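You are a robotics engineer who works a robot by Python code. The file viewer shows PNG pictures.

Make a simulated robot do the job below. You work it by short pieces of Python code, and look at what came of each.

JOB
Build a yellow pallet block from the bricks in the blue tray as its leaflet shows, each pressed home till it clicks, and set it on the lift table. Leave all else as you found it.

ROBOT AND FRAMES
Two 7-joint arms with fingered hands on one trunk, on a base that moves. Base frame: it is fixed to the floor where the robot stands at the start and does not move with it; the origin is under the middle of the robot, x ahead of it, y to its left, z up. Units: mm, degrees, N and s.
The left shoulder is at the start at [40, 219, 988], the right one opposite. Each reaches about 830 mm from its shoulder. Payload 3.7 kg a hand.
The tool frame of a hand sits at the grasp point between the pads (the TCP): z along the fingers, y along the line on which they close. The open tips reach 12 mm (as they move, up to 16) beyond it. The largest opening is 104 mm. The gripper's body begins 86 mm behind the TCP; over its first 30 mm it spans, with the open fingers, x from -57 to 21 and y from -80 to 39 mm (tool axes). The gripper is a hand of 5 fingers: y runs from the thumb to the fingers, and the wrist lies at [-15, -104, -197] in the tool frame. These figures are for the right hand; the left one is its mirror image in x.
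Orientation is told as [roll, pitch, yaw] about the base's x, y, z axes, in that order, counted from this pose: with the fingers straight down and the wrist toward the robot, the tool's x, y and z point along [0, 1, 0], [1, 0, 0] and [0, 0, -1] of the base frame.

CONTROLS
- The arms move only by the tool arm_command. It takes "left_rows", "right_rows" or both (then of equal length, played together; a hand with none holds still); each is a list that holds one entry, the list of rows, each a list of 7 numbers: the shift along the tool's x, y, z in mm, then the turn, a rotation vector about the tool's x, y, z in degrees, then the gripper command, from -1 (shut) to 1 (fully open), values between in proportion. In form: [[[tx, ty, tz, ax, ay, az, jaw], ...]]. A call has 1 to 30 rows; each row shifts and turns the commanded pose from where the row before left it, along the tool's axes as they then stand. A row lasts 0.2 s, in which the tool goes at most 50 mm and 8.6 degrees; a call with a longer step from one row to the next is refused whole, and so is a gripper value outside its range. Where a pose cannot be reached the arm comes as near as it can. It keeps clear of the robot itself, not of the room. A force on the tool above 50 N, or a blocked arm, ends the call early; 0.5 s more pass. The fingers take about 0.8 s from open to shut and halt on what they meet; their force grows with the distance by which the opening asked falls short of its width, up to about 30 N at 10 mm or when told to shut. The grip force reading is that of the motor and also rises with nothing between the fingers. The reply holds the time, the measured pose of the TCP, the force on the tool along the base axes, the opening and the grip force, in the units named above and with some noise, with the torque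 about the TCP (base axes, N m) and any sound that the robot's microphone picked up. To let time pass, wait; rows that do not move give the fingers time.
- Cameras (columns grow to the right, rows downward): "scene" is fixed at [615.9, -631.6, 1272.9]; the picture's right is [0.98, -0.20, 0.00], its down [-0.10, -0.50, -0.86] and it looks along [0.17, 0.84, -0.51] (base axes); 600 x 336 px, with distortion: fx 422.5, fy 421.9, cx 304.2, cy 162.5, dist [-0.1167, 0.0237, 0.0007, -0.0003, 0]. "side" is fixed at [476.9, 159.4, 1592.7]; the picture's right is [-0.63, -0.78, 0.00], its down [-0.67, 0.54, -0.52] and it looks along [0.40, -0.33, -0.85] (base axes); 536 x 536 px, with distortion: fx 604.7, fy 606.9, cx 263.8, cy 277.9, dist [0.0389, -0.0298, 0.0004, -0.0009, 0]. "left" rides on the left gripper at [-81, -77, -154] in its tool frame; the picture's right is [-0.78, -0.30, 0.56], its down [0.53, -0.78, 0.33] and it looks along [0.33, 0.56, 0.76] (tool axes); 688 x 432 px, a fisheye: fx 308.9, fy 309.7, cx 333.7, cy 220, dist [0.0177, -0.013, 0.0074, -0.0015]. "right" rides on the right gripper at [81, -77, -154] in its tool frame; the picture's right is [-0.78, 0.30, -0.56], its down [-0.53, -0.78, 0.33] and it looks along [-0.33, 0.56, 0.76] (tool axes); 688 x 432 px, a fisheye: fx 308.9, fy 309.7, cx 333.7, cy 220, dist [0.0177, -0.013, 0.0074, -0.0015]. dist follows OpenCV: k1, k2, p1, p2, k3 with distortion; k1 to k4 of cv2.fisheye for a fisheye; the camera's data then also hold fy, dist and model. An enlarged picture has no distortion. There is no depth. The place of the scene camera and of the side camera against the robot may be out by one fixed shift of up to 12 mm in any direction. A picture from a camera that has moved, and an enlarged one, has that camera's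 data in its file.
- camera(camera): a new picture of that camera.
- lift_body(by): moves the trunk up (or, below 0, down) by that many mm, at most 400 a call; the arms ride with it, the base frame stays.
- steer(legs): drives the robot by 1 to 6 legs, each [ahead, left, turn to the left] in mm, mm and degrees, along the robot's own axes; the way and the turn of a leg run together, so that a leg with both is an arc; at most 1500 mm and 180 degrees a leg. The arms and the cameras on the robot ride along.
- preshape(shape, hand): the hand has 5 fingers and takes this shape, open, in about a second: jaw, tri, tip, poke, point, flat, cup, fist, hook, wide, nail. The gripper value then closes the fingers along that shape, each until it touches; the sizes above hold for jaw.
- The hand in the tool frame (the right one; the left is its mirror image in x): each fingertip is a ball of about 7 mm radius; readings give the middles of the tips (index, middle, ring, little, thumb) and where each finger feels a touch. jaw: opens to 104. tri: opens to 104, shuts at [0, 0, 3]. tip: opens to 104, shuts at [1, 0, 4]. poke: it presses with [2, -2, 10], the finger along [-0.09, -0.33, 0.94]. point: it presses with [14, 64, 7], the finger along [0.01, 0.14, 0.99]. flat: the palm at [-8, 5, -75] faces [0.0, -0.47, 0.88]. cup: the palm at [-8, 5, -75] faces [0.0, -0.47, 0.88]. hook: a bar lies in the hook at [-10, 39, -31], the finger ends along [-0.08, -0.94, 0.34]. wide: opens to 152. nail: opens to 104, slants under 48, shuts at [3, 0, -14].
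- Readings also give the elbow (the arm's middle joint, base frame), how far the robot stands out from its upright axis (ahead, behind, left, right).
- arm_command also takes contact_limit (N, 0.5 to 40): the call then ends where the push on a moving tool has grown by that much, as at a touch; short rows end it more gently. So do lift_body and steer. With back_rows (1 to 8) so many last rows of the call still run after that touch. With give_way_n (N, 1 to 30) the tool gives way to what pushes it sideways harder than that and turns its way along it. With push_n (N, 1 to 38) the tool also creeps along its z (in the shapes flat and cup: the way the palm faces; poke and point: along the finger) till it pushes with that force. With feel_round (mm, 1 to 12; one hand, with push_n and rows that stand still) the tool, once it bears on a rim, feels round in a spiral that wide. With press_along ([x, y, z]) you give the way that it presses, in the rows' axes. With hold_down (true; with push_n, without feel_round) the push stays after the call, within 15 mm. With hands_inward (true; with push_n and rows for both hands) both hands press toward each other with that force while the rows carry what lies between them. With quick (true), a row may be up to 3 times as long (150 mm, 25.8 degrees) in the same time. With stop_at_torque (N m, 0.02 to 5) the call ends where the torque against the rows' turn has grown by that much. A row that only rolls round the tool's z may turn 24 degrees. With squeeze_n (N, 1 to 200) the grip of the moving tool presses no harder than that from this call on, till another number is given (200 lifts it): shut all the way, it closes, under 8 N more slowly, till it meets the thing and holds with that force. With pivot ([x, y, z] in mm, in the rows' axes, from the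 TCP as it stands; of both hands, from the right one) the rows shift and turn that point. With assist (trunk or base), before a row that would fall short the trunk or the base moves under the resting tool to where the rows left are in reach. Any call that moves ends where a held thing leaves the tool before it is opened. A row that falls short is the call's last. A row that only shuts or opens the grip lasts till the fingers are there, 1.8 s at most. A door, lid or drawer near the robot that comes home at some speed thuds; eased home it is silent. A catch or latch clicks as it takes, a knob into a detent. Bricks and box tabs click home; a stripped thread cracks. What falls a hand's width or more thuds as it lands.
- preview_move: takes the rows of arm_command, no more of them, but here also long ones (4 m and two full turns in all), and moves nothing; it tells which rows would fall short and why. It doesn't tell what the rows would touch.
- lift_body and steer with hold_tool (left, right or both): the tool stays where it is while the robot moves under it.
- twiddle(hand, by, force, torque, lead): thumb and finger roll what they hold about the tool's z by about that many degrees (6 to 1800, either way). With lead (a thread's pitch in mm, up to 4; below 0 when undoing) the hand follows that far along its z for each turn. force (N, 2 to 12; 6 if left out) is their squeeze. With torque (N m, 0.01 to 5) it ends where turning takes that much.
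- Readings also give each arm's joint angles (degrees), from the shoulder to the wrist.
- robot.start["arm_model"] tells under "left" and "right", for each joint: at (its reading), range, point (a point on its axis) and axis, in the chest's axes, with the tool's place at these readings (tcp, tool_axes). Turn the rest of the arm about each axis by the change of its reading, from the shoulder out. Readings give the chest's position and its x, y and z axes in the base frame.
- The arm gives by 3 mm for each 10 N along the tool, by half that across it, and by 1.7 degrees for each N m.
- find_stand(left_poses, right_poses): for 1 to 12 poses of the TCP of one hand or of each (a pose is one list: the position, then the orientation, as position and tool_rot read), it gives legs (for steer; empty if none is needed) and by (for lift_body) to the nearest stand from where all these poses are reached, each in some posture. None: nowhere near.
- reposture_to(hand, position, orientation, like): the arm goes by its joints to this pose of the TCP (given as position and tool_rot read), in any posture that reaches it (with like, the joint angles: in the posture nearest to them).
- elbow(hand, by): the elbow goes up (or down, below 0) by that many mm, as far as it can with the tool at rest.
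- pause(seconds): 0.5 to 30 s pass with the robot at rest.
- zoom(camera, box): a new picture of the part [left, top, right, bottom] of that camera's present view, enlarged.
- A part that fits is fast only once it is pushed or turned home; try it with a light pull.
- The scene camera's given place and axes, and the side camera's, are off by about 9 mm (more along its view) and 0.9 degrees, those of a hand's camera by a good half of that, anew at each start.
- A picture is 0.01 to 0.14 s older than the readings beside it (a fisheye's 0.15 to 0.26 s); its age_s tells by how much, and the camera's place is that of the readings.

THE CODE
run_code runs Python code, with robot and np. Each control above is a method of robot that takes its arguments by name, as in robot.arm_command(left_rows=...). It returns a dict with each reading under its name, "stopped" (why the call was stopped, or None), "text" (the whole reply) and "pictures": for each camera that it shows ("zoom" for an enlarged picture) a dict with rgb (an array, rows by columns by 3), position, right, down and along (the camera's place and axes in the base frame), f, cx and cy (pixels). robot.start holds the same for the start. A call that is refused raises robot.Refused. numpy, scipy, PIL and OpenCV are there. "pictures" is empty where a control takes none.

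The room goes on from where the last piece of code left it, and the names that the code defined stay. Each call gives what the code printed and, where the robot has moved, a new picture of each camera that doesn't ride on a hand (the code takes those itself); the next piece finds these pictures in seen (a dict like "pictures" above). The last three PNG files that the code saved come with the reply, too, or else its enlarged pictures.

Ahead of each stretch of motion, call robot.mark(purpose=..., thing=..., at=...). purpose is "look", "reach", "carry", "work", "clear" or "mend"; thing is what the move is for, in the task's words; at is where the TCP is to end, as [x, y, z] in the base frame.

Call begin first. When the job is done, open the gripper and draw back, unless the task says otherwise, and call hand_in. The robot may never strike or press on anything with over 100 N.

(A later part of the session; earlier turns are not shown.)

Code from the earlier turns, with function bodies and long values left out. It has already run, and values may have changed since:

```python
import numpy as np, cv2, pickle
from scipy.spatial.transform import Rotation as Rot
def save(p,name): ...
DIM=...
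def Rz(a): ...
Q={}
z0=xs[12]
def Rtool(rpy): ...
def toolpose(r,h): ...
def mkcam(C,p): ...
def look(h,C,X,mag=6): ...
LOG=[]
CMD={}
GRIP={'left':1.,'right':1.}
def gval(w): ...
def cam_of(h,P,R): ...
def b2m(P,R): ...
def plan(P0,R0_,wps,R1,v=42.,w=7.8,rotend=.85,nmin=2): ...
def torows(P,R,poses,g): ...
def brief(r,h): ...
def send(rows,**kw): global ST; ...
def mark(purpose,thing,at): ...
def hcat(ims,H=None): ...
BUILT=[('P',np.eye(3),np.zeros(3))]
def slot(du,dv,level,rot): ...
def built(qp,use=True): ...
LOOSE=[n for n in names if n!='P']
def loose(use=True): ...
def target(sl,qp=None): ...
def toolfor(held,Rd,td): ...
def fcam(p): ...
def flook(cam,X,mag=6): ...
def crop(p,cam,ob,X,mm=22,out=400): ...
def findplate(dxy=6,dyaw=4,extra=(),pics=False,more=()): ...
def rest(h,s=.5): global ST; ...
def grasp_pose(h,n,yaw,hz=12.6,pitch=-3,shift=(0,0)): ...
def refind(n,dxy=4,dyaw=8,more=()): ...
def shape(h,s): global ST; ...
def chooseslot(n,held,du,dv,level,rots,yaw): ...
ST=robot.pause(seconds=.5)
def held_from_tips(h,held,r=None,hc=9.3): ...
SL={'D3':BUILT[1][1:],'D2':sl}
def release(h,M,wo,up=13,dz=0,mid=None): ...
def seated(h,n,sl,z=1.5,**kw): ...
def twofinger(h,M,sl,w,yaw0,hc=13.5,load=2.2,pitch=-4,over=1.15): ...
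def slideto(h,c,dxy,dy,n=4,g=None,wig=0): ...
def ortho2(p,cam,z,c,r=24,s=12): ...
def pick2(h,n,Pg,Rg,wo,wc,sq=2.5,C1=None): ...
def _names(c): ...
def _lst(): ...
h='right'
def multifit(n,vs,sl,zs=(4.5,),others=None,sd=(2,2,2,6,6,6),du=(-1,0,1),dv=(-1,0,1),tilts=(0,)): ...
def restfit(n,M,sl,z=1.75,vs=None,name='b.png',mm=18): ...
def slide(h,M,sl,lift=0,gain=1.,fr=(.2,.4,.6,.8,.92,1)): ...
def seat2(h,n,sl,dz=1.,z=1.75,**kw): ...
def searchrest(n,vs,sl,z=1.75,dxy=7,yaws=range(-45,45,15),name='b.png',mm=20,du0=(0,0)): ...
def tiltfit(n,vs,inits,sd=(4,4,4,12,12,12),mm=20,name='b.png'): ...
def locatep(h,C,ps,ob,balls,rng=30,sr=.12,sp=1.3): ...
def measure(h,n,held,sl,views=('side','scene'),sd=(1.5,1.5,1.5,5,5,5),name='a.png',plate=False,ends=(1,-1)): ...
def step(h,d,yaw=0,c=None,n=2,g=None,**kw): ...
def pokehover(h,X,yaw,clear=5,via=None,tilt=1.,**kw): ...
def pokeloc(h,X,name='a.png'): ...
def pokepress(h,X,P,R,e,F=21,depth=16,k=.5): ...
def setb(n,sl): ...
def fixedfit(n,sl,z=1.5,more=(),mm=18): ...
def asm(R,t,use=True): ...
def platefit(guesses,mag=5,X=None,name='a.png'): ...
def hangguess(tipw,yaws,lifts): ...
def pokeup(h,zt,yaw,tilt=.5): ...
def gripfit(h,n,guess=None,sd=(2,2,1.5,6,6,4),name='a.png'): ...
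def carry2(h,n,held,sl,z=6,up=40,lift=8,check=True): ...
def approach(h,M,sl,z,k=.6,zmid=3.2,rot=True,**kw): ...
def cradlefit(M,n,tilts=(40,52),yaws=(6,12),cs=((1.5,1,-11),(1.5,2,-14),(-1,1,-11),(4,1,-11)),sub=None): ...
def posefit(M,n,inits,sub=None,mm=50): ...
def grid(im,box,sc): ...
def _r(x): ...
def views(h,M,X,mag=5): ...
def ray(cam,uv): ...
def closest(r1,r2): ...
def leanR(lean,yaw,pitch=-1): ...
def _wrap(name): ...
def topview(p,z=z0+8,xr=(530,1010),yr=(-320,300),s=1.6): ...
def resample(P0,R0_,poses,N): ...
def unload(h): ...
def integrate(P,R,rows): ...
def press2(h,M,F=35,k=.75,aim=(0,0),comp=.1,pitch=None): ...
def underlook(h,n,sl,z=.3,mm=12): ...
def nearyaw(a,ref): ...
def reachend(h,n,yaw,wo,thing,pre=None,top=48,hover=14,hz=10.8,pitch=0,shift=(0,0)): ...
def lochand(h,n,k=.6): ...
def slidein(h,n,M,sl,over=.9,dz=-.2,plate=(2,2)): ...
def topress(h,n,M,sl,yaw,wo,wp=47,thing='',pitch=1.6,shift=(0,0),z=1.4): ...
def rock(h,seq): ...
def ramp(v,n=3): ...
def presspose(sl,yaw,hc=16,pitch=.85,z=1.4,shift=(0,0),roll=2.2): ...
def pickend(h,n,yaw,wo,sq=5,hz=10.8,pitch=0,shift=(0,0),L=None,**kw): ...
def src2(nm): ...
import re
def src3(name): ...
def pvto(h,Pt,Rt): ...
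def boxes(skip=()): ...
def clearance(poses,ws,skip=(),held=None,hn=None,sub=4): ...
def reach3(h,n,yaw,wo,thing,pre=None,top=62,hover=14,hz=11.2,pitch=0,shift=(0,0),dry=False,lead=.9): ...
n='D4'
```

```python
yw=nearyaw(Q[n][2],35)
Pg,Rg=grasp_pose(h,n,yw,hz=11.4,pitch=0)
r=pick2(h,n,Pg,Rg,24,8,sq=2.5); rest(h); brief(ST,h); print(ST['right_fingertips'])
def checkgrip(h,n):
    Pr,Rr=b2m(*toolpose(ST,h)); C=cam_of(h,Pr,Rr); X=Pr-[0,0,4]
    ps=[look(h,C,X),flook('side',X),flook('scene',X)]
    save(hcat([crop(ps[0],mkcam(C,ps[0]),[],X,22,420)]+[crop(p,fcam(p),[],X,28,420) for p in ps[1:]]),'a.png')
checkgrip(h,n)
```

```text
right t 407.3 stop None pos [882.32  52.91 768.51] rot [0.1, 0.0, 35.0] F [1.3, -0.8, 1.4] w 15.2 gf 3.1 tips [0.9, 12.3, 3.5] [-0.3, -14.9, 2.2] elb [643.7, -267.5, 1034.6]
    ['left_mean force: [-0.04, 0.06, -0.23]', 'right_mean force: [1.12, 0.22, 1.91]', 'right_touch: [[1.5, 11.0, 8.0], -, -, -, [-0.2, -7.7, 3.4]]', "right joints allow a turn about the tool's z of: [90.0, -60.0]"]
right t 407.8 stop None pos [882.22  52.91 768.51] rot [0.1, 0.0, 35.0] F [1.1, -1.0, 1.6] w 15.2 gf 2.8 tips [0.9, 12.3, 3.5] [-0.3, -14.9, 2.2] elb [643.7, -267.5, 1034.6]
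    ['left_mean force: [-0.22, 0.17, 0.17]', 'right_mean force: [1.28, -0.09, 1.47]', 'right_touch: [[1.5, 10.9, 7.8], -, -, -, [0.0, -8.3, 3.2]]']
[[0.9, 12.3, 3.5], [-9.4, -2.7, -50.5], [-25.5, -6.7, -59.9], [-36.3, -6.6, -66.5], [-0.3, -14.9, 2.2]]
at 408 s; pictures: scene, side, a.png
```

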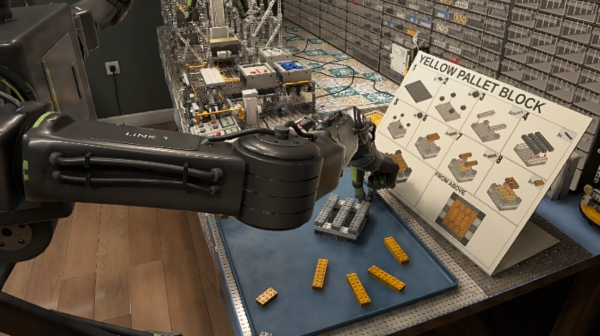

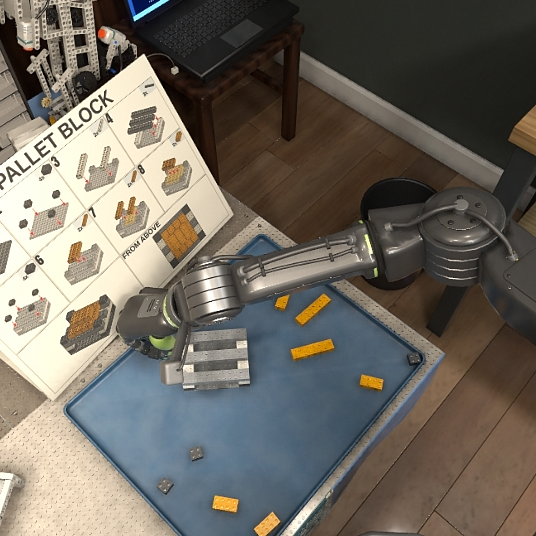

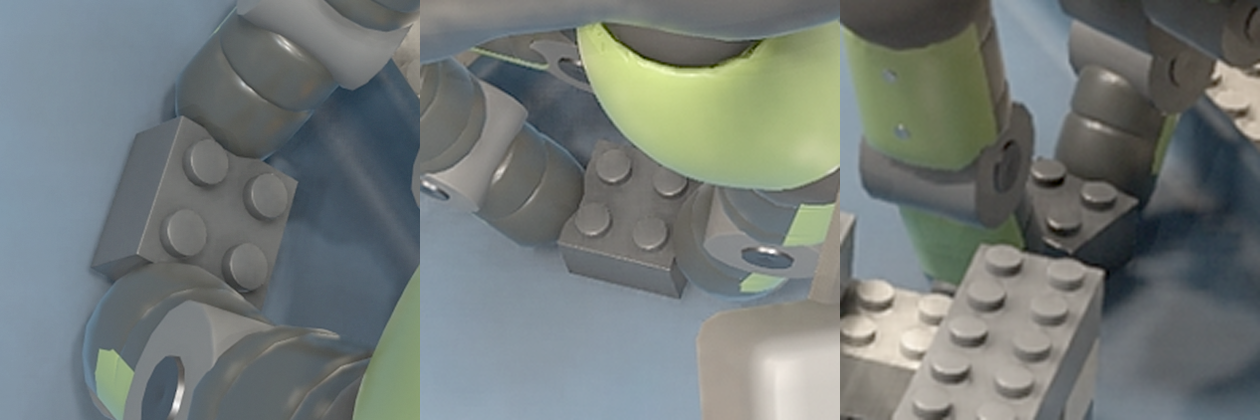

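```python
def carry3(h,n,held,sl,thing,z=6,over=16,lift=8,dry=False,minclear=3.5,lead=.9):
    Rd,td=target(sl); Pt,Rt=toolfor(held,Rd,td+[0,0,z]); P,R=CMD[h]; Pr=b2m(*toolpose(ST,h))[0]
    P1=np.r_[P[:2],Pr[2]+2]; P2=P1+[0,0,lift]; top=Pt[2]+over
    poses=[(P1,R),(P2,R)]+plan(P2,R,[np.r_[P[:2],top-5],np.r_[P[:2]*.9+Pt[:2]*.1,top+8],np.r_[Pt[:2]*lead+P[:2]*(1-lead),top+4],np.r_[Pt[:2],top-3],Pt],Rt)
    w=ST[h+'_gripper_width']; cl=clearance(poses[1:],w,skip=(n,),held=held,hn=n); print('clear',cl)
    rows=torows(P,R,poses,GRIP[h])
    pv=robot.preview_move(**{h+'_rows':[rows]})['text']; assert pv.startswith('every row'),pv
    if dry: return
    assert min(c for c,_ in cl)>=minclear
    mark('carry',thing,toolfor(held,Rd,td)[0])
    r=send({h:rows}); CMD[h]=poses[-1] if not r['stopped'] else b2m(*toolpose(r,h)); rest(h); return r
def heldnow(h,n,dz=8.8):
    ti,tt=[np.array(ST[h+'_fingertips'][i]) for i in (0,4)]; Pr,Rr=b2m(*toolpose(ST,h))
    if n in LOOSE: LOOSE.remove(n)
    return Rr.T@Rz(Q[n][2]),(ti+tt)/2+[0,0,dz]
held=heldnow(h,n)
sl=chooseslot(n,held,40,-32,3,(0,90,180,270),Q['P'][2]-90)
carry3(h,n,held,sl,'dark 2x2 corner brick')
M=measure(h,n,held,sl,sd=(2,2,2,6,6,6),plate=(2,2))
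```

```text
clear [(14.9, 'G1'), (17.9, 'G1'), (22.1, 'G1'), (24.7, 'G1'), (25.2, 'G2'), (22.6, 'G2'), (20.9, 'G2'), (18.3, 'G2'), (12.3, 'G2'), (6.7, 'G2'), (4.3, 'G2')]
right t 410.6 stop None pos [860.84   2.91 805.42] rot [-0.1, -0.2, -33.9] F [-0.5, -0.3, -0.6] w 15.4 gf 2.8 tips [0.9, 12.3, 3.5] [0.7, -14.9, 1.9] elb [644.5, -225.3, 1046.4]
    ['right_touch: [[0.7, 6.6, 3.7], -, -, -, [0.8, -10.0, 2.5]]', "right joints allow a turn about the tool's z of: [50.0, -150.0]"]
plate [811.64 -10.46  56.07] moved [-0.05 -0.04 -0.01] inl 0.84 4724
tool [861.08   3.19 806.3 ] [ -0.1   -0.18 -33.67] err [-0.4  -0.74  0.33] read-vis [-0.14 -0.08 -0.58] inl 0.79 2104 [0.1  0.08 0.06]
brick off (u,v,z) [-1.41 -0.37  5.53] rot [ 0.8  -0.73  1.31] (plate axes) inl 0.85 [('right', 80, 92), ('scene', 101, 105)] sd [0.03 0.05 0.05 0.33 0.34 0.2 ] slip [-0.12 -0.73 -0.79  1.28  0.33  1.25]
   tips in brick [array([-13.24,  -1.09,   9.16]), array([13.98, -1.41, 10.29])] F [-0.33, 0.26, 0.06]
at 411 s; pictures: scene, side, a.png
```

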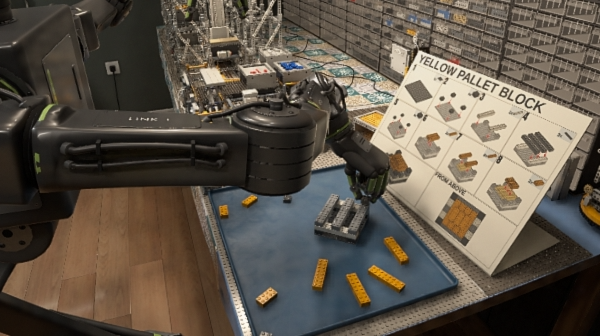

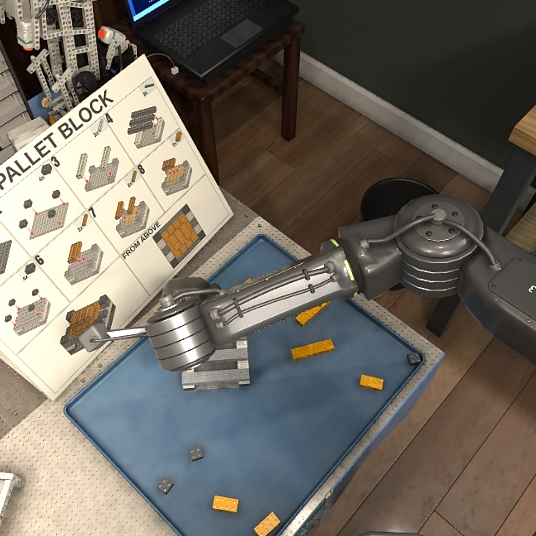

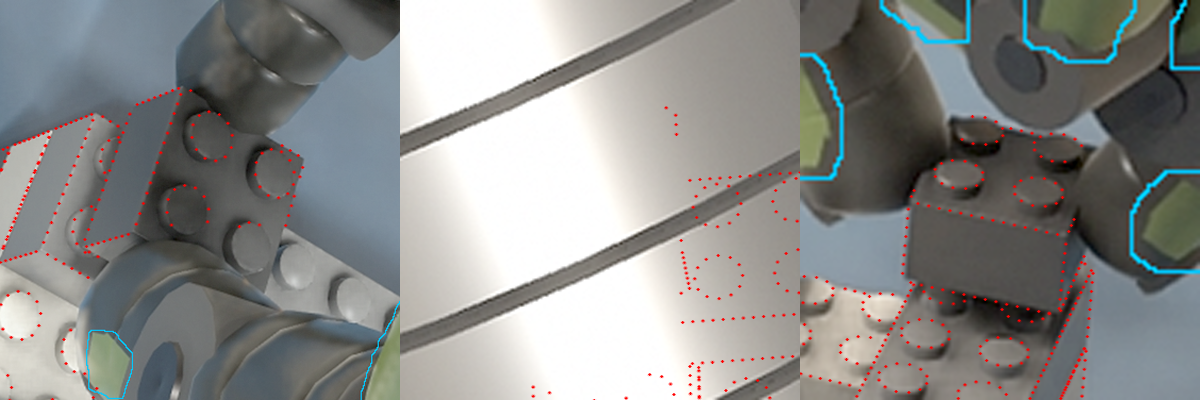

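```python
r=approach(h,M,sl,.7,k=.65)
M=measure(h,n,M['held'],sl,views=('scene',),sd=(1.5,1.5,1.5,4,4,4),plate=(1.5,1.5))
```

```text
right t 412.0 stop None pos [861.64   3.81 803.52] rot [-0.8, -1.0, -35.1] F [1.1, -0.2, -0.1] w 15.4 gf 2.7 tips [0.9, 12.3, 3.5] [0.7, -14.9, 1.9] elb [642.7, -216.4, 1044.5]
    ['right_touch: [[0.4, 6.9, 3.7], -, -, -, [0.8, -9.5, 2.2]]', "right joints allow a turn about the tool's z of: [50.0, -150.0]"]
plate [811.64 -10.45  56.08] moved [-0.    0.01  0.01] inl 0.83 4574
tool [861.04   5.8  802.77] [ -0.79  -0.92 -35.  ] err [-0.46  1.03  1.28] read-vis [ 0.6  -1.79  0.86] inl 0.81 2018 [0.09 0.07 0.07]
brick off (u,v,z) [0.61 0.96 1.97] rot [-0.08 -0.04 -0.01] (plate axes) inl 0.81 [('right', 81, 91), ('scene', 102, 105)] sd [0.03 0.05 0.05 0.33 0.38 0.21] slip [-0.    0.03 -0.02 -0.08 -0.14  0.01]
   tips in brick [array([-13.27,  -1.06,   9.14]), array([13.95, -1.39, 10.34])] F [0.15, 0.43, 0.07]
at 413 s; pictures: scene, side, a.png
```

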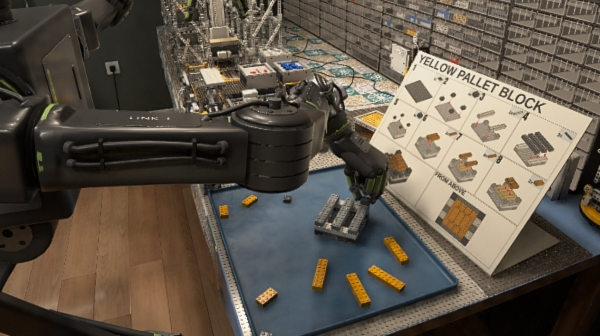

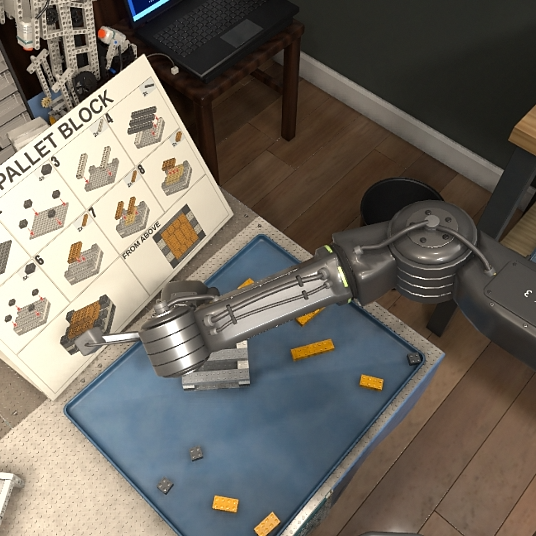

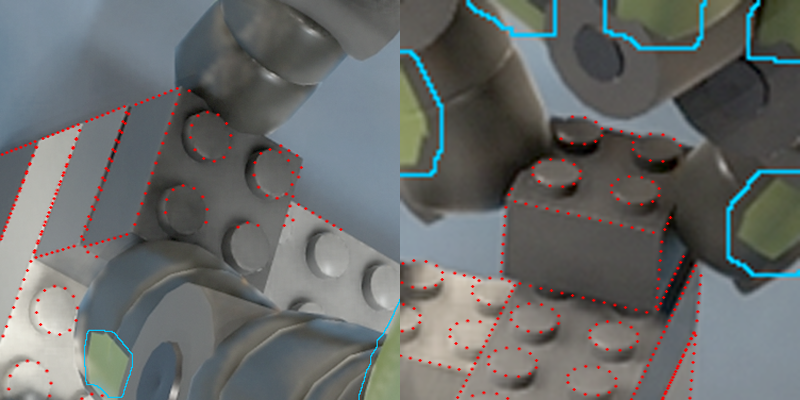

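```python
step(h,[-.7,-1.1,-1.1],n=2)
M=measure(h,n,M['held'],sl,views=('scene',),sd=(1.5,1.5,1.5,4,4,4),plate=(1.5,1.5))
```

```text
right t 413.1 stop None pos [862.04   3.81 801.52] rot [-0.7, -1.0, -35.1] F [-0.7, 0.0, 0.9] w 15.7 gf 2.4 tips [0.7, 11.8, 3.3] [0.7, -14.9, 1.9] elb [647.5, -215.6, 1045.5]
    ['right_touch: [[0.8, 6.9, 4.1], -, -, -, [0.6, -9.2, 2.1]]', "right joints allow a turn about the tool's z of: [50.0, -150.0]"]
plate [811.65 -10.46  56.08] moved [ 0.   -0.01 -0.01] inl 0.84 4629
tool [861.87   5.02 801.68] [ -0.73  -0.93 -34.97] err [-0.15  1.45  1.3 ] read-vis [ 0.07 -1.31 -0.36] inl 0.82 2003 [0.09 0.07 0.07]
brick off (u,v,z) [0.67 0.05 1.53] rot [ 0.07 -0.17  0.18] (plate axes) inl 0.77 [('right', 80, 91), ('scene', 99, 102)] sd [0.03 0.05 0.05 0.31 0.37 0.21] slip [-0.04  0.28  0.65  0.15  0.1   0.16]
   tips in brick [array([-12.94,  -0.63,   8.72]), array([13.77, -1.23,  9.65])] F [-0.43, 0.21, 1.5]
at 414 s; pictures: scene, side, a.png
```

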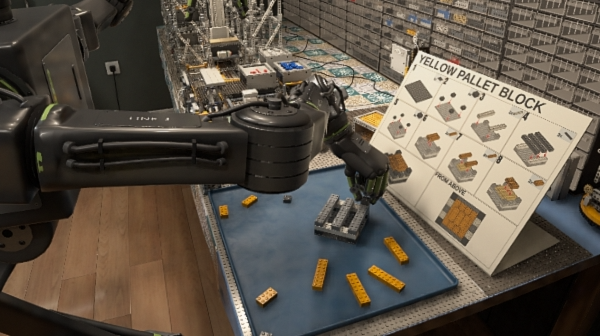

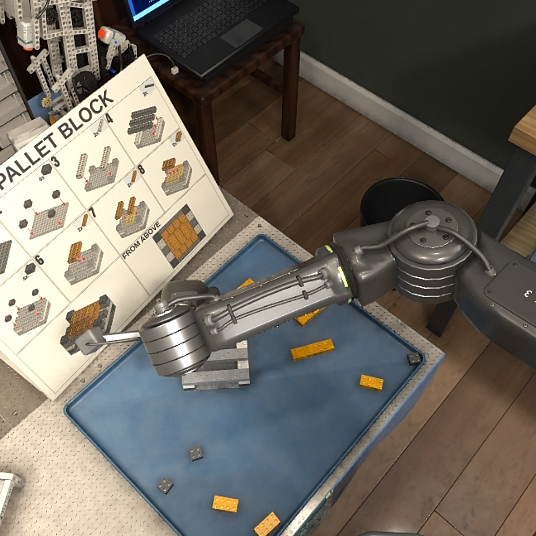

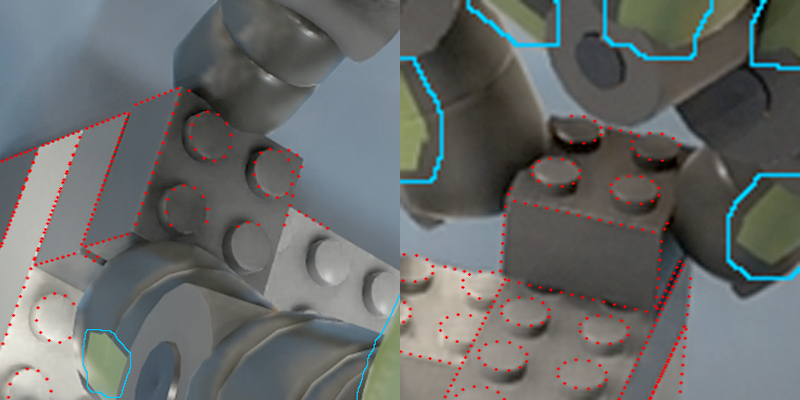

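```python
step(h,[-1.1,0,-.2],n=2)
M=measure(h,n,M['held'],sl,views=('scene',),sd=(1.5,1.5,1.5,4,4,4),plate=(1.5,1.5))
```

```text
right t 414.1 stop None pos [863.44   3.41 801.23] rot [-0.7, -1.0, -35.1] F [-0.5, 0.5, 1.8] w 15.8 gf 2.9 tips [0.7, 11.8, 3.3] [0.7, -14.9, 1.9] elb [644.4, -218.2, 1043.0]
    ['right_touch: [[0.0, 7.0, 4.0], -, -, -, [1.5, -9.1, 1.9]]', "right joints allow a turn about the tool's z of: [50.0, -150.0]"]
plate [811.67 -10.43  56.1 ] moved [0.02 0.02 0.02] inl 0.83 4587
tool [861.38   4.24 801.05] [ -0.74  -0.92 -34.98] err [-0.03  1.57  0.87] read-vis [ 1.96 -0.92  0.08] inl 0.81 1994 [0.09 0.07 0.06]
brick off (u,v,z) [-0.04  0.02  1.15] rot [0.35 0.27 0.12] (plate axes) inl 0.83 [('right', 81, 92), ('scene', 101, 103)] sd [0.03 0.05 0.05 0.33 0.37 0.2 ] slip [ 0.18  0.24  0.25 -0.2   0.46 -0.03]
   tips in brick [array([-12.91,  -0.32,   8.53]), array([13.81, -0.89,  9.35])] F [0.66, 0.97, 2.27]
at 415 s; pictures: scene, side, a.png
```

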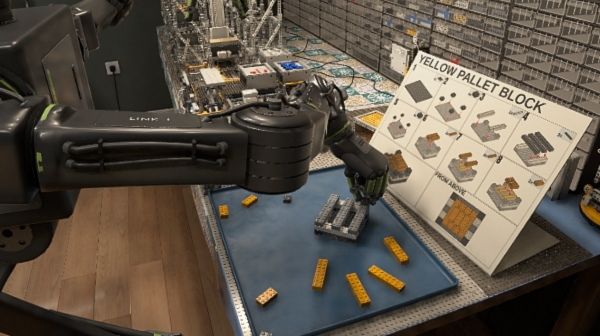

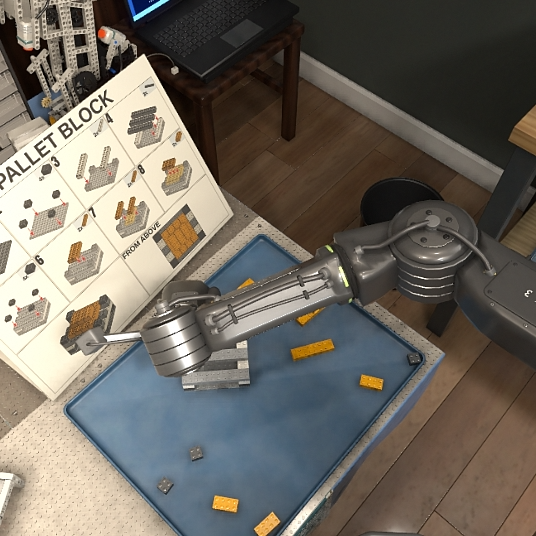

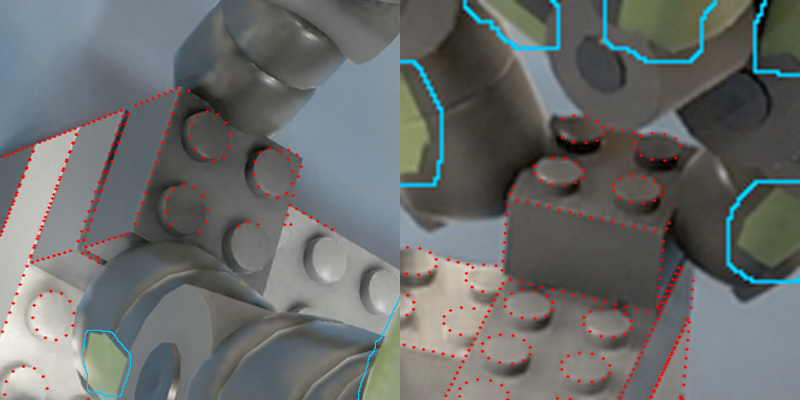

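```python
def letgo(h,up=16):
    P,R=CMD[h]; return [(P,R),(P+[0,0,1.5],R),(P+[0,0,7],R),(P+[0,0,up],R)]
def reach4(h,n,yaw,wo,thing,pre,wpre,top=70,hover=14,hz=11.4,pitch=0,shift=(0,0),dry=False,lead=.9,minclear=5):
    Pg,Rg=grasp_pose(h,n,yaw,hz=hz,pitch=pitch,shift=shift)
    P,R=CMD[h]; poses=list(pre); Ps,Rs=poses[-1]; k0=len(poses); zt=max(z0+top,Ps[2]+8)
    poses+=plan(Ps,Rs,[np.r_[Ps[:2],zt+8],np.r_[Pg[:2]*lead+Ps[:2]*(1-lead),zt+12],np.r_[Pg[:2],zt-5],Pg+[0,0,hover]],Rg)
    ws=[wpre]*(k0+1)+[wo]*(len(poses)-k0-1)
    cl=clearance(poses[k0-1:],ws[k0-1:],skip=(n,)); print('clear',cl)
    rows=torows(P,R,poses,[gval(w) for w in ws])
    pv=robot.preview_move(**{h+'_rows':[rows]})['text']; assert pv.startswith('every'),pv
    if dry: return
    assert min(c for c,_ in cl)>=minclear
    mark('reach',thing,Pg)
    r=send({h:rows},squeeze_n=200); CMD[h]=poses[-1]; rest(h,.6); return Pg,Rg
def rested(n,sl,z=1.4):
    BUILT[:]=[b for b in BUILT if b[0]!=n]+[(n,sl[0],sl[1]+[0,0,z])]; SL[n]=sl
rested('D4',sl)
n='D7'; refind(n,2,4); yw=(Q[n][2]+45+30)%90-45-30; print(yw)
reach4(h,n,yw,24,'dark 2x2 corner brick (second)',letgo(h),24)
findplate(3,2,pics=True); refind(n,2,4); C1=lochand(h,n)
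```

```text
D7 [ 720.31   89.93 -109.56] moved [ 0.01 -0.01 -0.01] 0.88 252
-19.562375415370084
clear [(9.1, 'D4'), (13.1, 'D4'), (27.7, 'G3'), (27.4, 'G3'), (41.3, 'G3'), (37.5, 'D8'), (34.2, 'D8')]
right t 417.9 stop None pos [721.98  88.98 782.2 ] rot [-0.2, -0.1, -19.6] F [0.0, -0.2, 0.4] w 21.7 gf 0.1 tips [0.4, 19.2, 4.2] [-0.2, -19.1, 3.0] elb [638.0, -181.8, 1016.0]
    ["right joints allow a turn about the tool's z of: [80.0, -90.0]"]
plate [811.71 -10.43  56.08] moved [ 0.04  0.01 -0.02] inl 0.86 5628
D7 [ 720.34   89.77 -109.19] moved [ 0.02 -0.16  0.38] 0.85 144
tool [721.15  89.3  782.21] [ -0.21  -0.15 -19.5 ] err [ 0.84 -0.63  0.48] inl 0.8 ['D8'] [-9  8] reading-vision [ 0.93 -0.52  0.09]
tips in brick [array([-0.1 , 20.14, 21.72]), array([  0.28, -18.17,  22.83])]
at 419 s; pictures: scene, side, b.png, a.png
```

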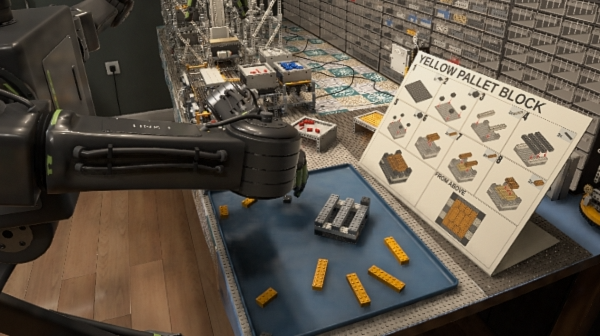

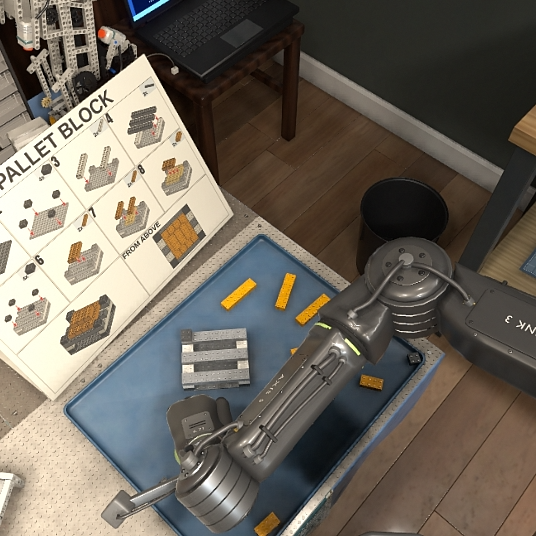

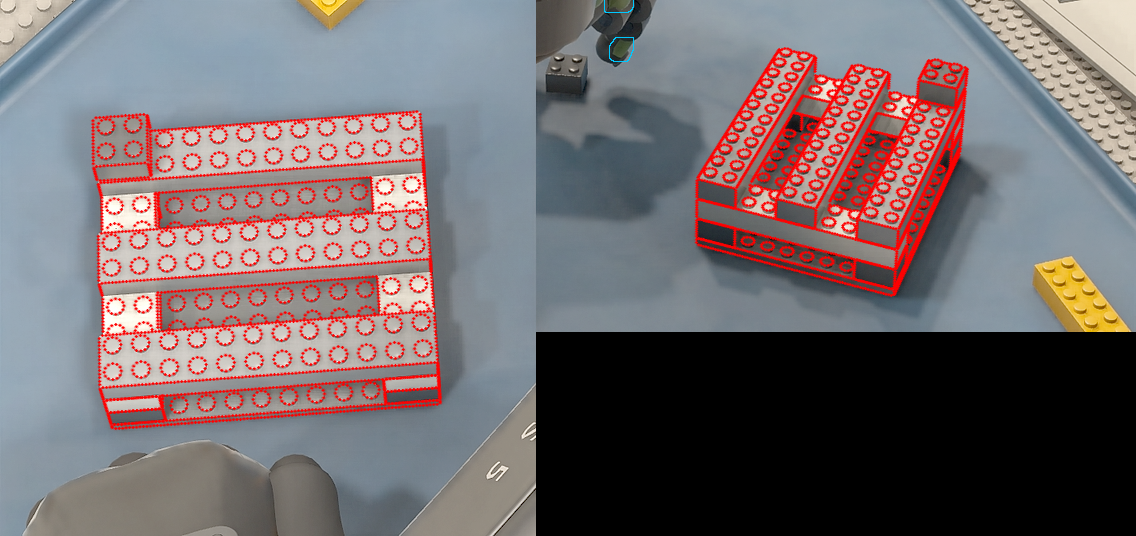

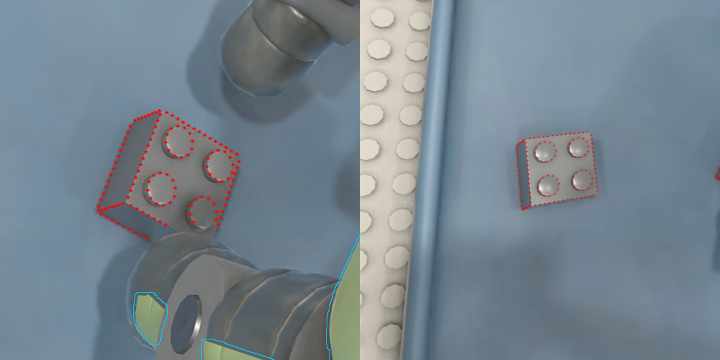

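```python
Pg,Rg=grasp_pose(h,n,-19.4,hz=11.2,pitch=0)
r=pick2(h,n,Pg,Rg,24,8,sq=2.5); rest(h); brief(ST,h); checkgrip(h,n)
```

```text
right t 420.8 stop None pos [718.99  91.47 768.1 ] rot [-0.2, 0.1, -19.5] F [-2.6, -0.9, 4.0] w 11.3 gf 2.9 tips [1.3, 11.4, 4.3] [0.5, -15.0, 3.0] elb [629.5, -183.0, 996.9]
    ['left_mean force: [-0.03, 0.05, -0.25]', 'right_mean force: [-1.12, 0.83, 3.5]', 'right_touch: [[2.0, 8.8, 7.8], -, -, -, [1.3, -12.1, 5.4]]', "right joints allow a turn about the tool's z of: [70.0, -90.0]"]
right t 421.3 stop None pos [719.09  91.77 768.3 ] rot [-0.1, 0.1, -19.5] F [-1.1, 0.4, 2.8] w 9.8 gf 2.2 tips [1.3, 11.4, 4.3] [0.2, -15.3, 4.3] elb [629.5, -183.0, 996.9]
    ['left_mean force: [0.29, -0.24, -0.06]', 'right_mean force: [-1.39, 0.16, 3.22]', 'right_touch: [[0.8, 8.0, 4.9], -, -, -, [2.0, -14.5, 7.8]]']
at 421 s; pictures: scene, side, a.png
```

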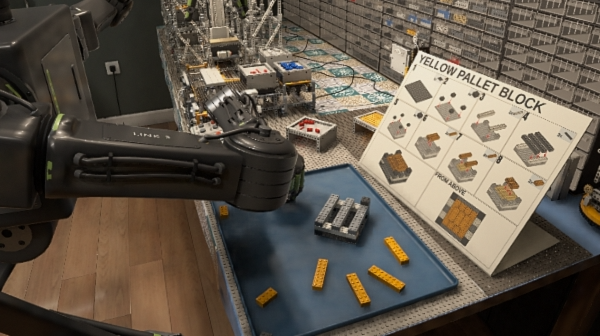

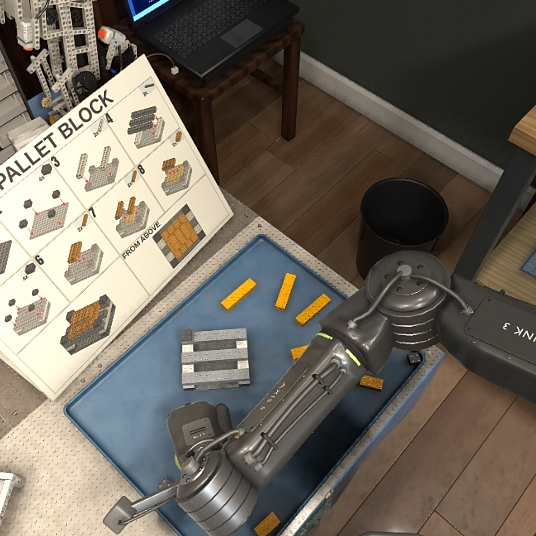

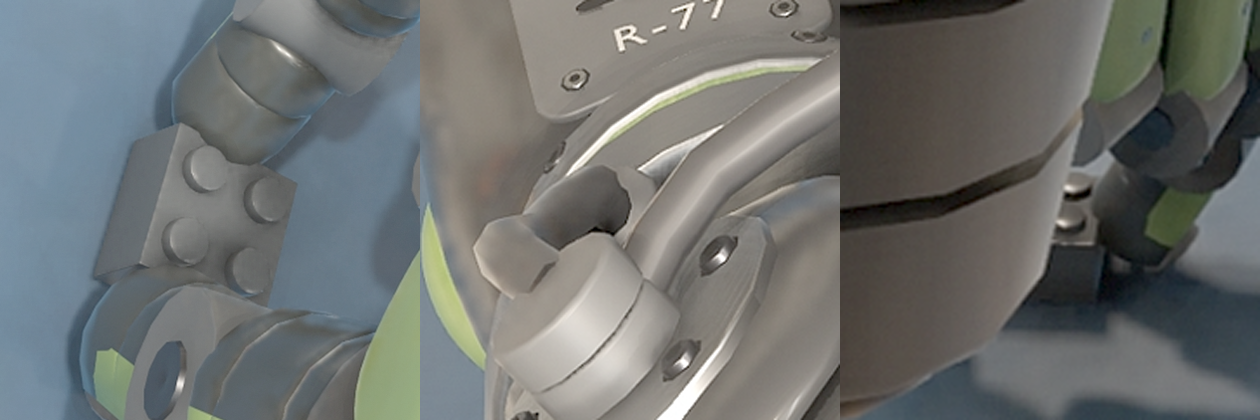

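```python
held=heldnow(h,n,dz=7.8)
sl=chooseslot(n,held,40,32,3,(0,90,180,270),Q['P'][2]-90)
carry3(h,n,held,sl,'dark 2x2 corner brick (second)')
M=measure(h,n,held,sl,sd=(2,2,2,6,6,6),plate=(2,2))
```

```text
clear [(36.7, 'D8'), (47.5, 'G3'), (21.8, 'G3'), (13.3, 'G3'), (4.3, 'G3')]
right t 423.1 stop None pos [804.51  40.47 807.87] rot [-0.4, 0.0, -34.0] F [-0.7, 0.3, 0.0] w 9.5 gf 2.6 tips [1.1, 12.8, 3.3] [-0.3, -13.6, 2.4] elb [644.5, -203.6, 1031.0]
    ['right_touch: [[0.8, 7.9, 4.0], -, -, -, [-0.4, -8.6, 4.2]]', "right joints allow a turn about the tool's z of: [60.0, -180.0]"]
plate [811.69 -10.35  56.07] moved [-0.03  0.08 -0.01] inl 0.8 3667
tool [805.4   41.51 808.02] [ -0.38  -0.14 -33.99] err [-3.3   2.59  1.59] read-vis [-0.89 -1.14 -0.05] inl 0.81 1685 [0.14 0.1  0.11]
brick off (u,v,z) [-1.14  2.41  6.36] rot [ 0.91 -0.85 -0.33] (plate axes) inl 0.86 [('right', 76, 84), ('scene', 101, 104)] sd [0.03 0.05 0.05 0.33 0.37 0.2 ] slip [ 0.67 -2.17 -1.22  1.54  0.3  -0.53]
   tips in brick [array([-1.95, 12.88, 10.23]), array([ -1.41, -13.7 ,   9.15])] F [0.22, 0.12, 0.1]
at 424 s; pictures: scene, side, a.png
```

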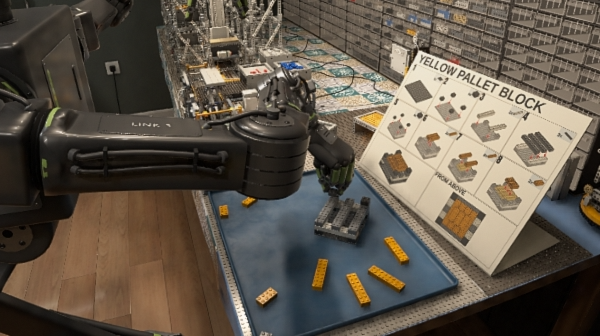

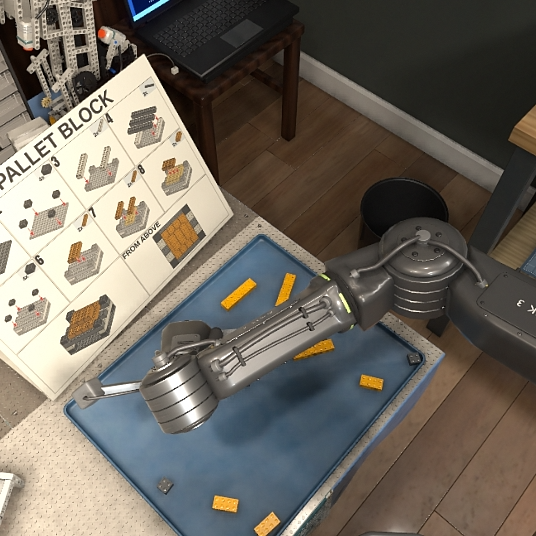

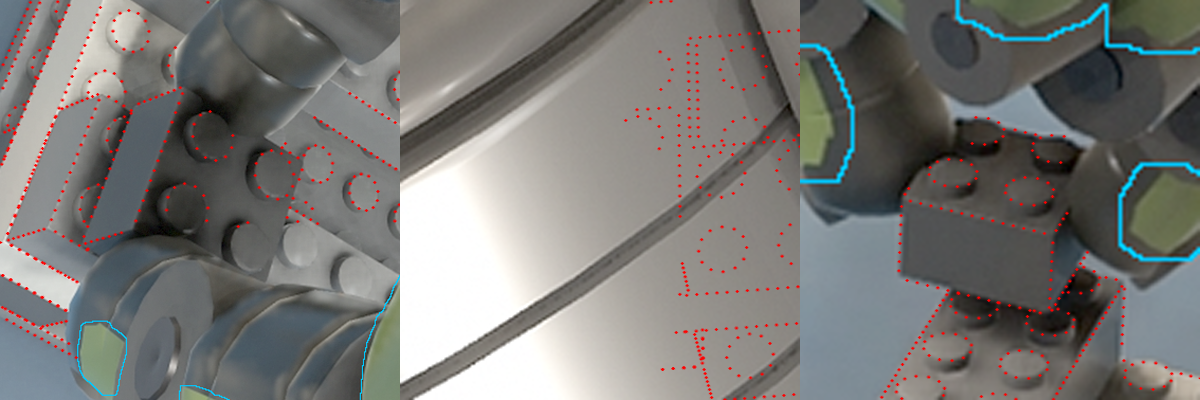

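```python
r=approach(h,M,sl,.4,k=.8)
M=measure(h,n,M['held'],sl,views=('scene',),sd=(1.5,1.5,1.5,4,4,4),plate=(1.5,1.5))
```

```text
right t 424.9 stop None pos [809.41  42.07 801.67] rot [-1.2, -1.1, -34.0] F [-1.0, 0.6, 2.3] w 8.8 gf 2.4 tips [0.5, 13.7, 3.9] [-0.5, -15.0, 3.8] elb [639.7, -200.0, 1027.5]
    ['right_touch: [[0.1, 8.3, 4.4], -, -, -, [0.5, -8.0, 3.9]]', "right joints allow a turn about the tool's z of: [60.0, -170.0]"]
plate [811.68 -10.39  56.08] moved [-0.01 -0.04  0.  ] inl 0.8 3667
tool [808.87  41.51 802.87] [ -1.23  -0.98 -33.96] err [0.91 0.11 0.82] read-vis [ 0.54  0.56 -1.2 ] inl 0.8 1665 [0.13 0.1  0.11]
brick off (u,v,z) [-0.29 -0.92  1.61] rot [ 0.66 -0.17  1.87] (plate axes) inl 0.82 [('right', 91, 100), ('scene', 107, 114)] sd [0.03 0.05 0.05 0.27 0.3  0.17] slip [-0.27 -0.96  0.39  0.45  0.4   2.18]
   tips in brick [array([-1.78, 13.51,  9.4 ]), array([ -1.74, -15.2 ,   8.71])] F [0.23, -0.16, 1.94]
at 425 s; pictures: scene, side, a.png
```

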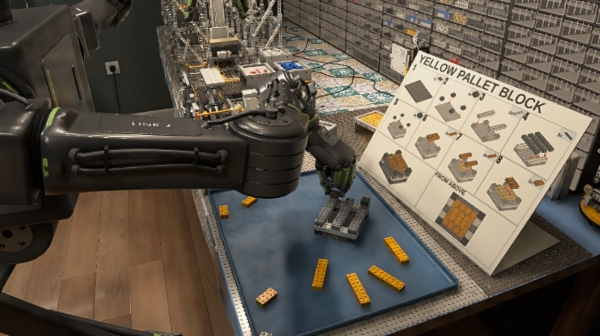

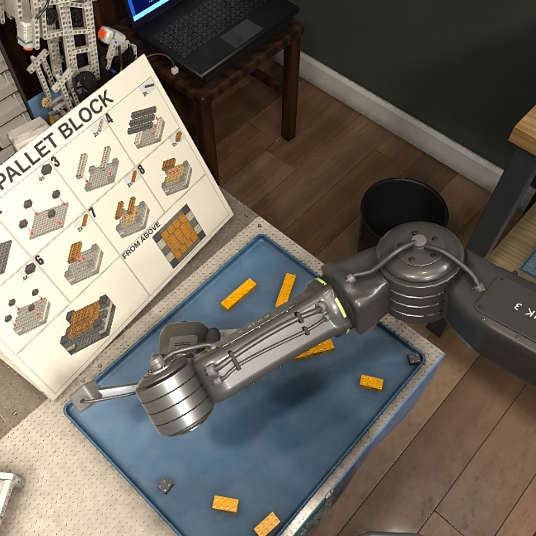

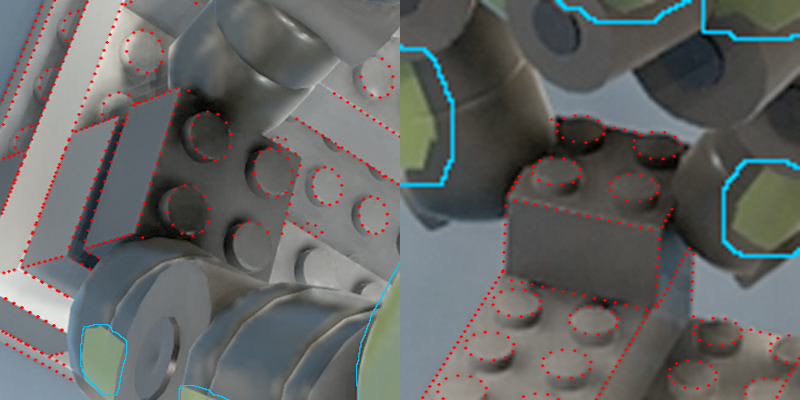

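```python
step(h,[.4,1.35,-.1],yaw=-1.8,c=M['tb'],n=3)
M=measure(h,n,M['held'],sl,views=('scene',),sd=(1.5,1.5,1.5,4,4,4),plate=(1.5,1.5))
```

```text
right t 426.4 stop None pos [808.91  42.37 801.17] rot [-0.9, -0.8, -35.6] F [0.0, -0.3, 3.4] w 8.8 gf 2.3 tips [0.5, 13.7, 3.9] [-0.5, -15.0, 3.8] elb [642.1, -192.2, 1032.8]
    ['right_touch: [[-0.7, 8.1, 4.2], -, -, -, [-0.6, -7.1, 4.4]]', "right joints allow a turn about the tool's z of: [60.0, -180.0]"]
plate [811.69 -10.34  56.08] moved [0.01 0.05 0.  ] inl 0.8 3647
tool [808.35  41.99 802.57] [ -0.95  -0.81 -35.55] err [ 1.24 -0.49  0.62] read-vis [ 0.56  0.38 -1.39] inl 0.82 1644 [0.13 0.1  0.11]
brick off (u,v,z) [-0.26 -0.63  1.56] rot [ 0.26 -0.45  0.66] (plate axes) inl 0.86 [('right', 87, 97), ('scene', 108, 112)] sd [0.03 0.05 0.05 0.27 0.31 0.17] slip [ 0.3  -0.31  0.26 -0.31 -0.46  0.37]
   tips in brick [array([-1.78, 13.14,  9.01]), array([ -1.93, -15.57,   8.59])] F [0.19, -0.2, 2.83]
at 427 s; pictures: scene, side, a.png
```

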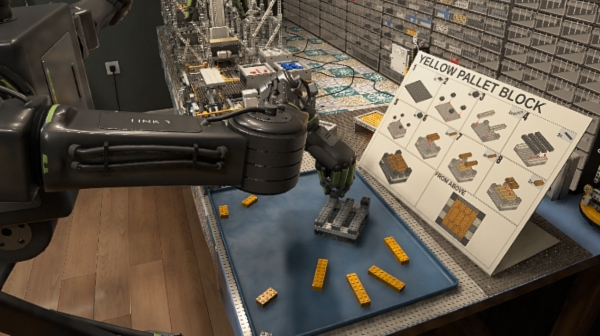

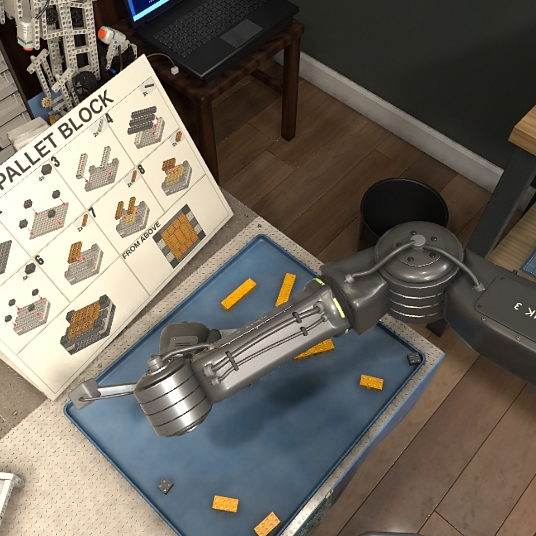

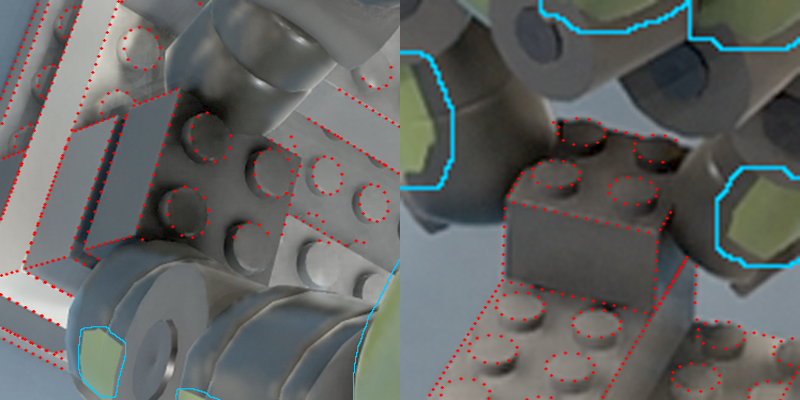

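```python
step(h,[.4,1.1,.2],yaw=-.5,c=M['tb'],n=2)
M=measure(h,n,M['held'],sl,views=('scene',),sd=(1.5,1.5,1.5,4,4,4),plate=(1.5,1.5))
```

```text
right t 427.6 stop None pos [807.31  41.97 801.37] rot [-1.0, -0.7, -36.1] F [0.9, -1.5, 2.7] w 8.9 gf 2.1 tips [0.5, 13.7, 3.9] [0.6, -13.6, 2.9] elb [641.5, -194.9, 1028.4]
    ['right_touch: [[0.0, 8.3, 4.1], -, -, -, [0.4, -6.2, 4.0]]', "right joints allow a turn about the tool's z of: [60.0, -180.0]"]
plate [811.5   -9.59  56.41] moved [-0.19  0.76  0.34] inl 0.7 3592
tool [807.33  43.34 801.8 ] [ -0.97  -0.47 -35.86] err [ 0.89 -0.1  -0.35] read-vis [-0.22 -1.17 -0.53] inl 0.79 1644 [0.13 0.09 0.11]
brick off (u,v,z) [-0.06 -0.03  0.86] rot [-0.92 -1.35  0.14] (plate axes) inl 0.79 [('right', 58, 64), ('scene', 90, 93)] sd [0.03 0.05 0.05 0.32 0.37 0.26] slip [ 0.07 -0.16  0.07 -0.08 -1.77  0.1 ]
   tips in brick [array([-1.9 , 13.1 ,  8.56]), array([ -3.19, -14.16,   9.74])] F [0.72, -0.97, 2.66]
at 428 s; pictures: scene, side, a.png
```

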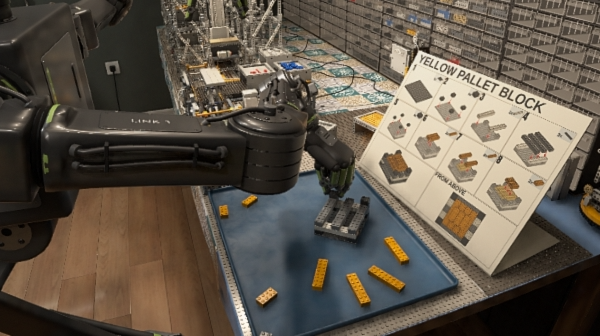

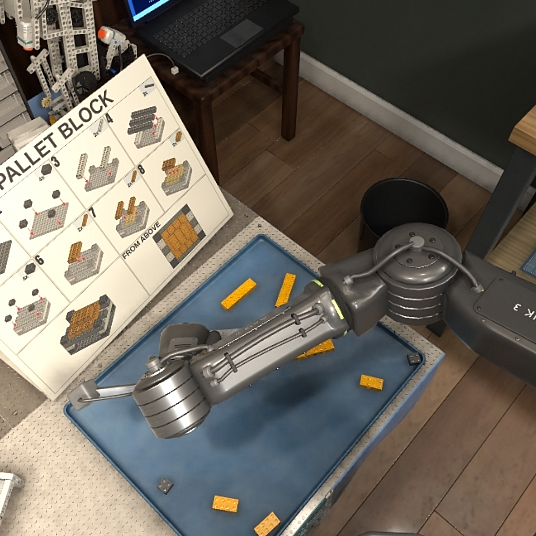

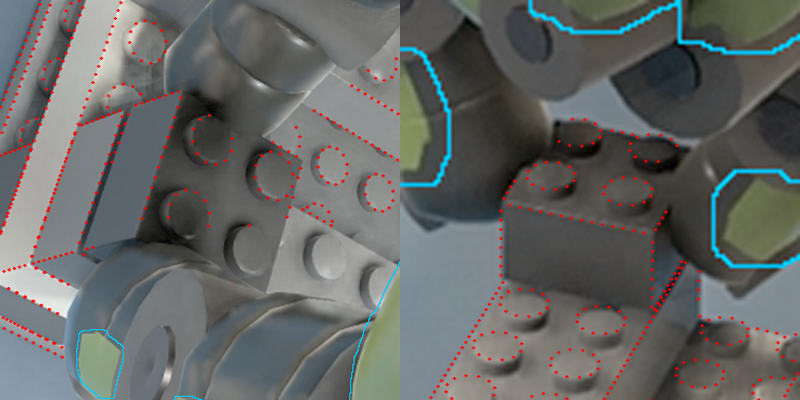

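```python
for rows,kw,r_ in LOG:
    F=r_.get('right_contact_force')
    if F and F[2]>12 and 'right' in rows and r_.get('right_touch') is not None:
        t=r_['right_touch']; 
        if isinstance(t,str):
            m=re.findall(r'\[([-\d\., ]+)\]',t); t=[np.array([float(v) for v in x.split(',')]) for x in m]
        else: t=[np.array(x) for x in t if x is not None and x!='-']
        tips=np.array(r_['right_fingertips'])[[0,4]]
        out=[]
        for c in t:
            k=np.argmin(np.linalg.norm(tips-c,axis=1)); out.append(('I' if k==0 else 'T',(c-tips[k]).round(1).tolist()))
        print(r_['time_s'],r_['right_shape'],'F',F[2],'w',r_['right_gripper_width'],'rot',r_['right_tool_rot'],out,'click' in r_['text'])
```

```text
82.9 poke F 12.2 w 0.1 rot [5.3, -20.0, 35.0] [('I', [-2.5, 2.0, 2.8])] False
87.5 poke F 19.1 w 0.1 rot [5.3, -20.4, 35.0] [('I', [-1.3, 3.8, 4.1])] True
222.2 poke F 17.6 w 0.0 rot [6.2, -19.7, -21.3] [('I', [-0.1, -0.6, 0.3])] True
232.7 poke F 17.1 w 0.0 rot [9.4, -30.2, -32.7] [('I', [-0.2, -0.4, -0.6])] True
252.1 tri F 12.4 w 6.0 rot [0.2, -3.0, 50.0] [('I', [-1.8, 2.0, 9.3]), ('T', [-12.2, 8.5, 7.1]), ('T', [2.9, -1.7, 8.0])] False
292.4 tip F 29.7 w 45.9 rot [0.6, 0.5, -33.3] [('I', [2.5, 2.1, 7.4]), ('T', [1.8, -0.5, 6.5])] False
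293.7 tip F 34.8 w 46.4 rot [1.0, 0.5, -33.3] [('I', [3.3, 2.3, 7.9]), ('T', [3.1, -3.2, 8.9])] False
295.2 tip F 34.1 w 47.2 rot [4.2, 0.4, -32.3] [('I', [3.3, 1.5, 8.3]), ('T', [-3.7, -2.6, 7.3])] False
296.7 tip F 34.4 w 46.8 rot [2.4, -0.7, -32.2] [('I', [-0.5, 1.2, 6.4]), ('T', [1.9, -4.1, 8.5])] True
323.9 tip F 37.0 w 46.8 rot [1.1, 0.7, -32.7] [('I', [2.1, 2.2, 7.8]), ('T', [0.8, -2.5, 7.7])] False
325.0 tip F 38.4 w 46.8 rot [1.5, 2.3, -32.8] [('I', [2.3, 2.6, 7.0]), ('T', [1.3, -4.7, 7.6])] False
326.1 tip F 39.0 w 46.5 rot [1.4, 0.4, -32.7] [('I', [1.3, 2.3, 7.3]), ('T', [1.6, -2.9, 8.2])] False
327.4 tip F 37.0 w 47.2 rot [4.3, 1.7, -32.2] [('I', [2.8, 0.9, 7.4]), ('T', [0.7, -3.2, 7.0])] True
353.3 tip F 31.4 w 47.3 rot [-0.4, 0.0, 53.7] [('I', [1.9, 2.9, 8.2]), ('T', [3.1, -4.5, 8.7])] False
354.3 tip F 38.0 w 46.9 rot [1.8, -0.3, 54.2] [('I', [1.0, 2.9, 6.4]), ('T', [0.2, -3.9, 8.2])] True
379.9 tip F 44.4 w 46.9 rot [1.5, 0.8, 53.5] [('I', [3.1, 3.7, 7.7]), ('T', [2.4, -2.5, 7.4])] False
381.2 tip F 36.8 w 44.2 rot [2.3, 1.8, 53.8] [('I', [3.1, 2.7, 8.6]), ('T', [-5.2, -2.5, 7.2])] True
401.9 tip F 38.5 w 45.3 rot [1.9, 0.3, 57.8] [('I', [3.6, 3.1, 8.2]), ('T', [2.8, -4.8, 7.9])] True
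at 428 s; pictures: none, as the robot has not moved
```

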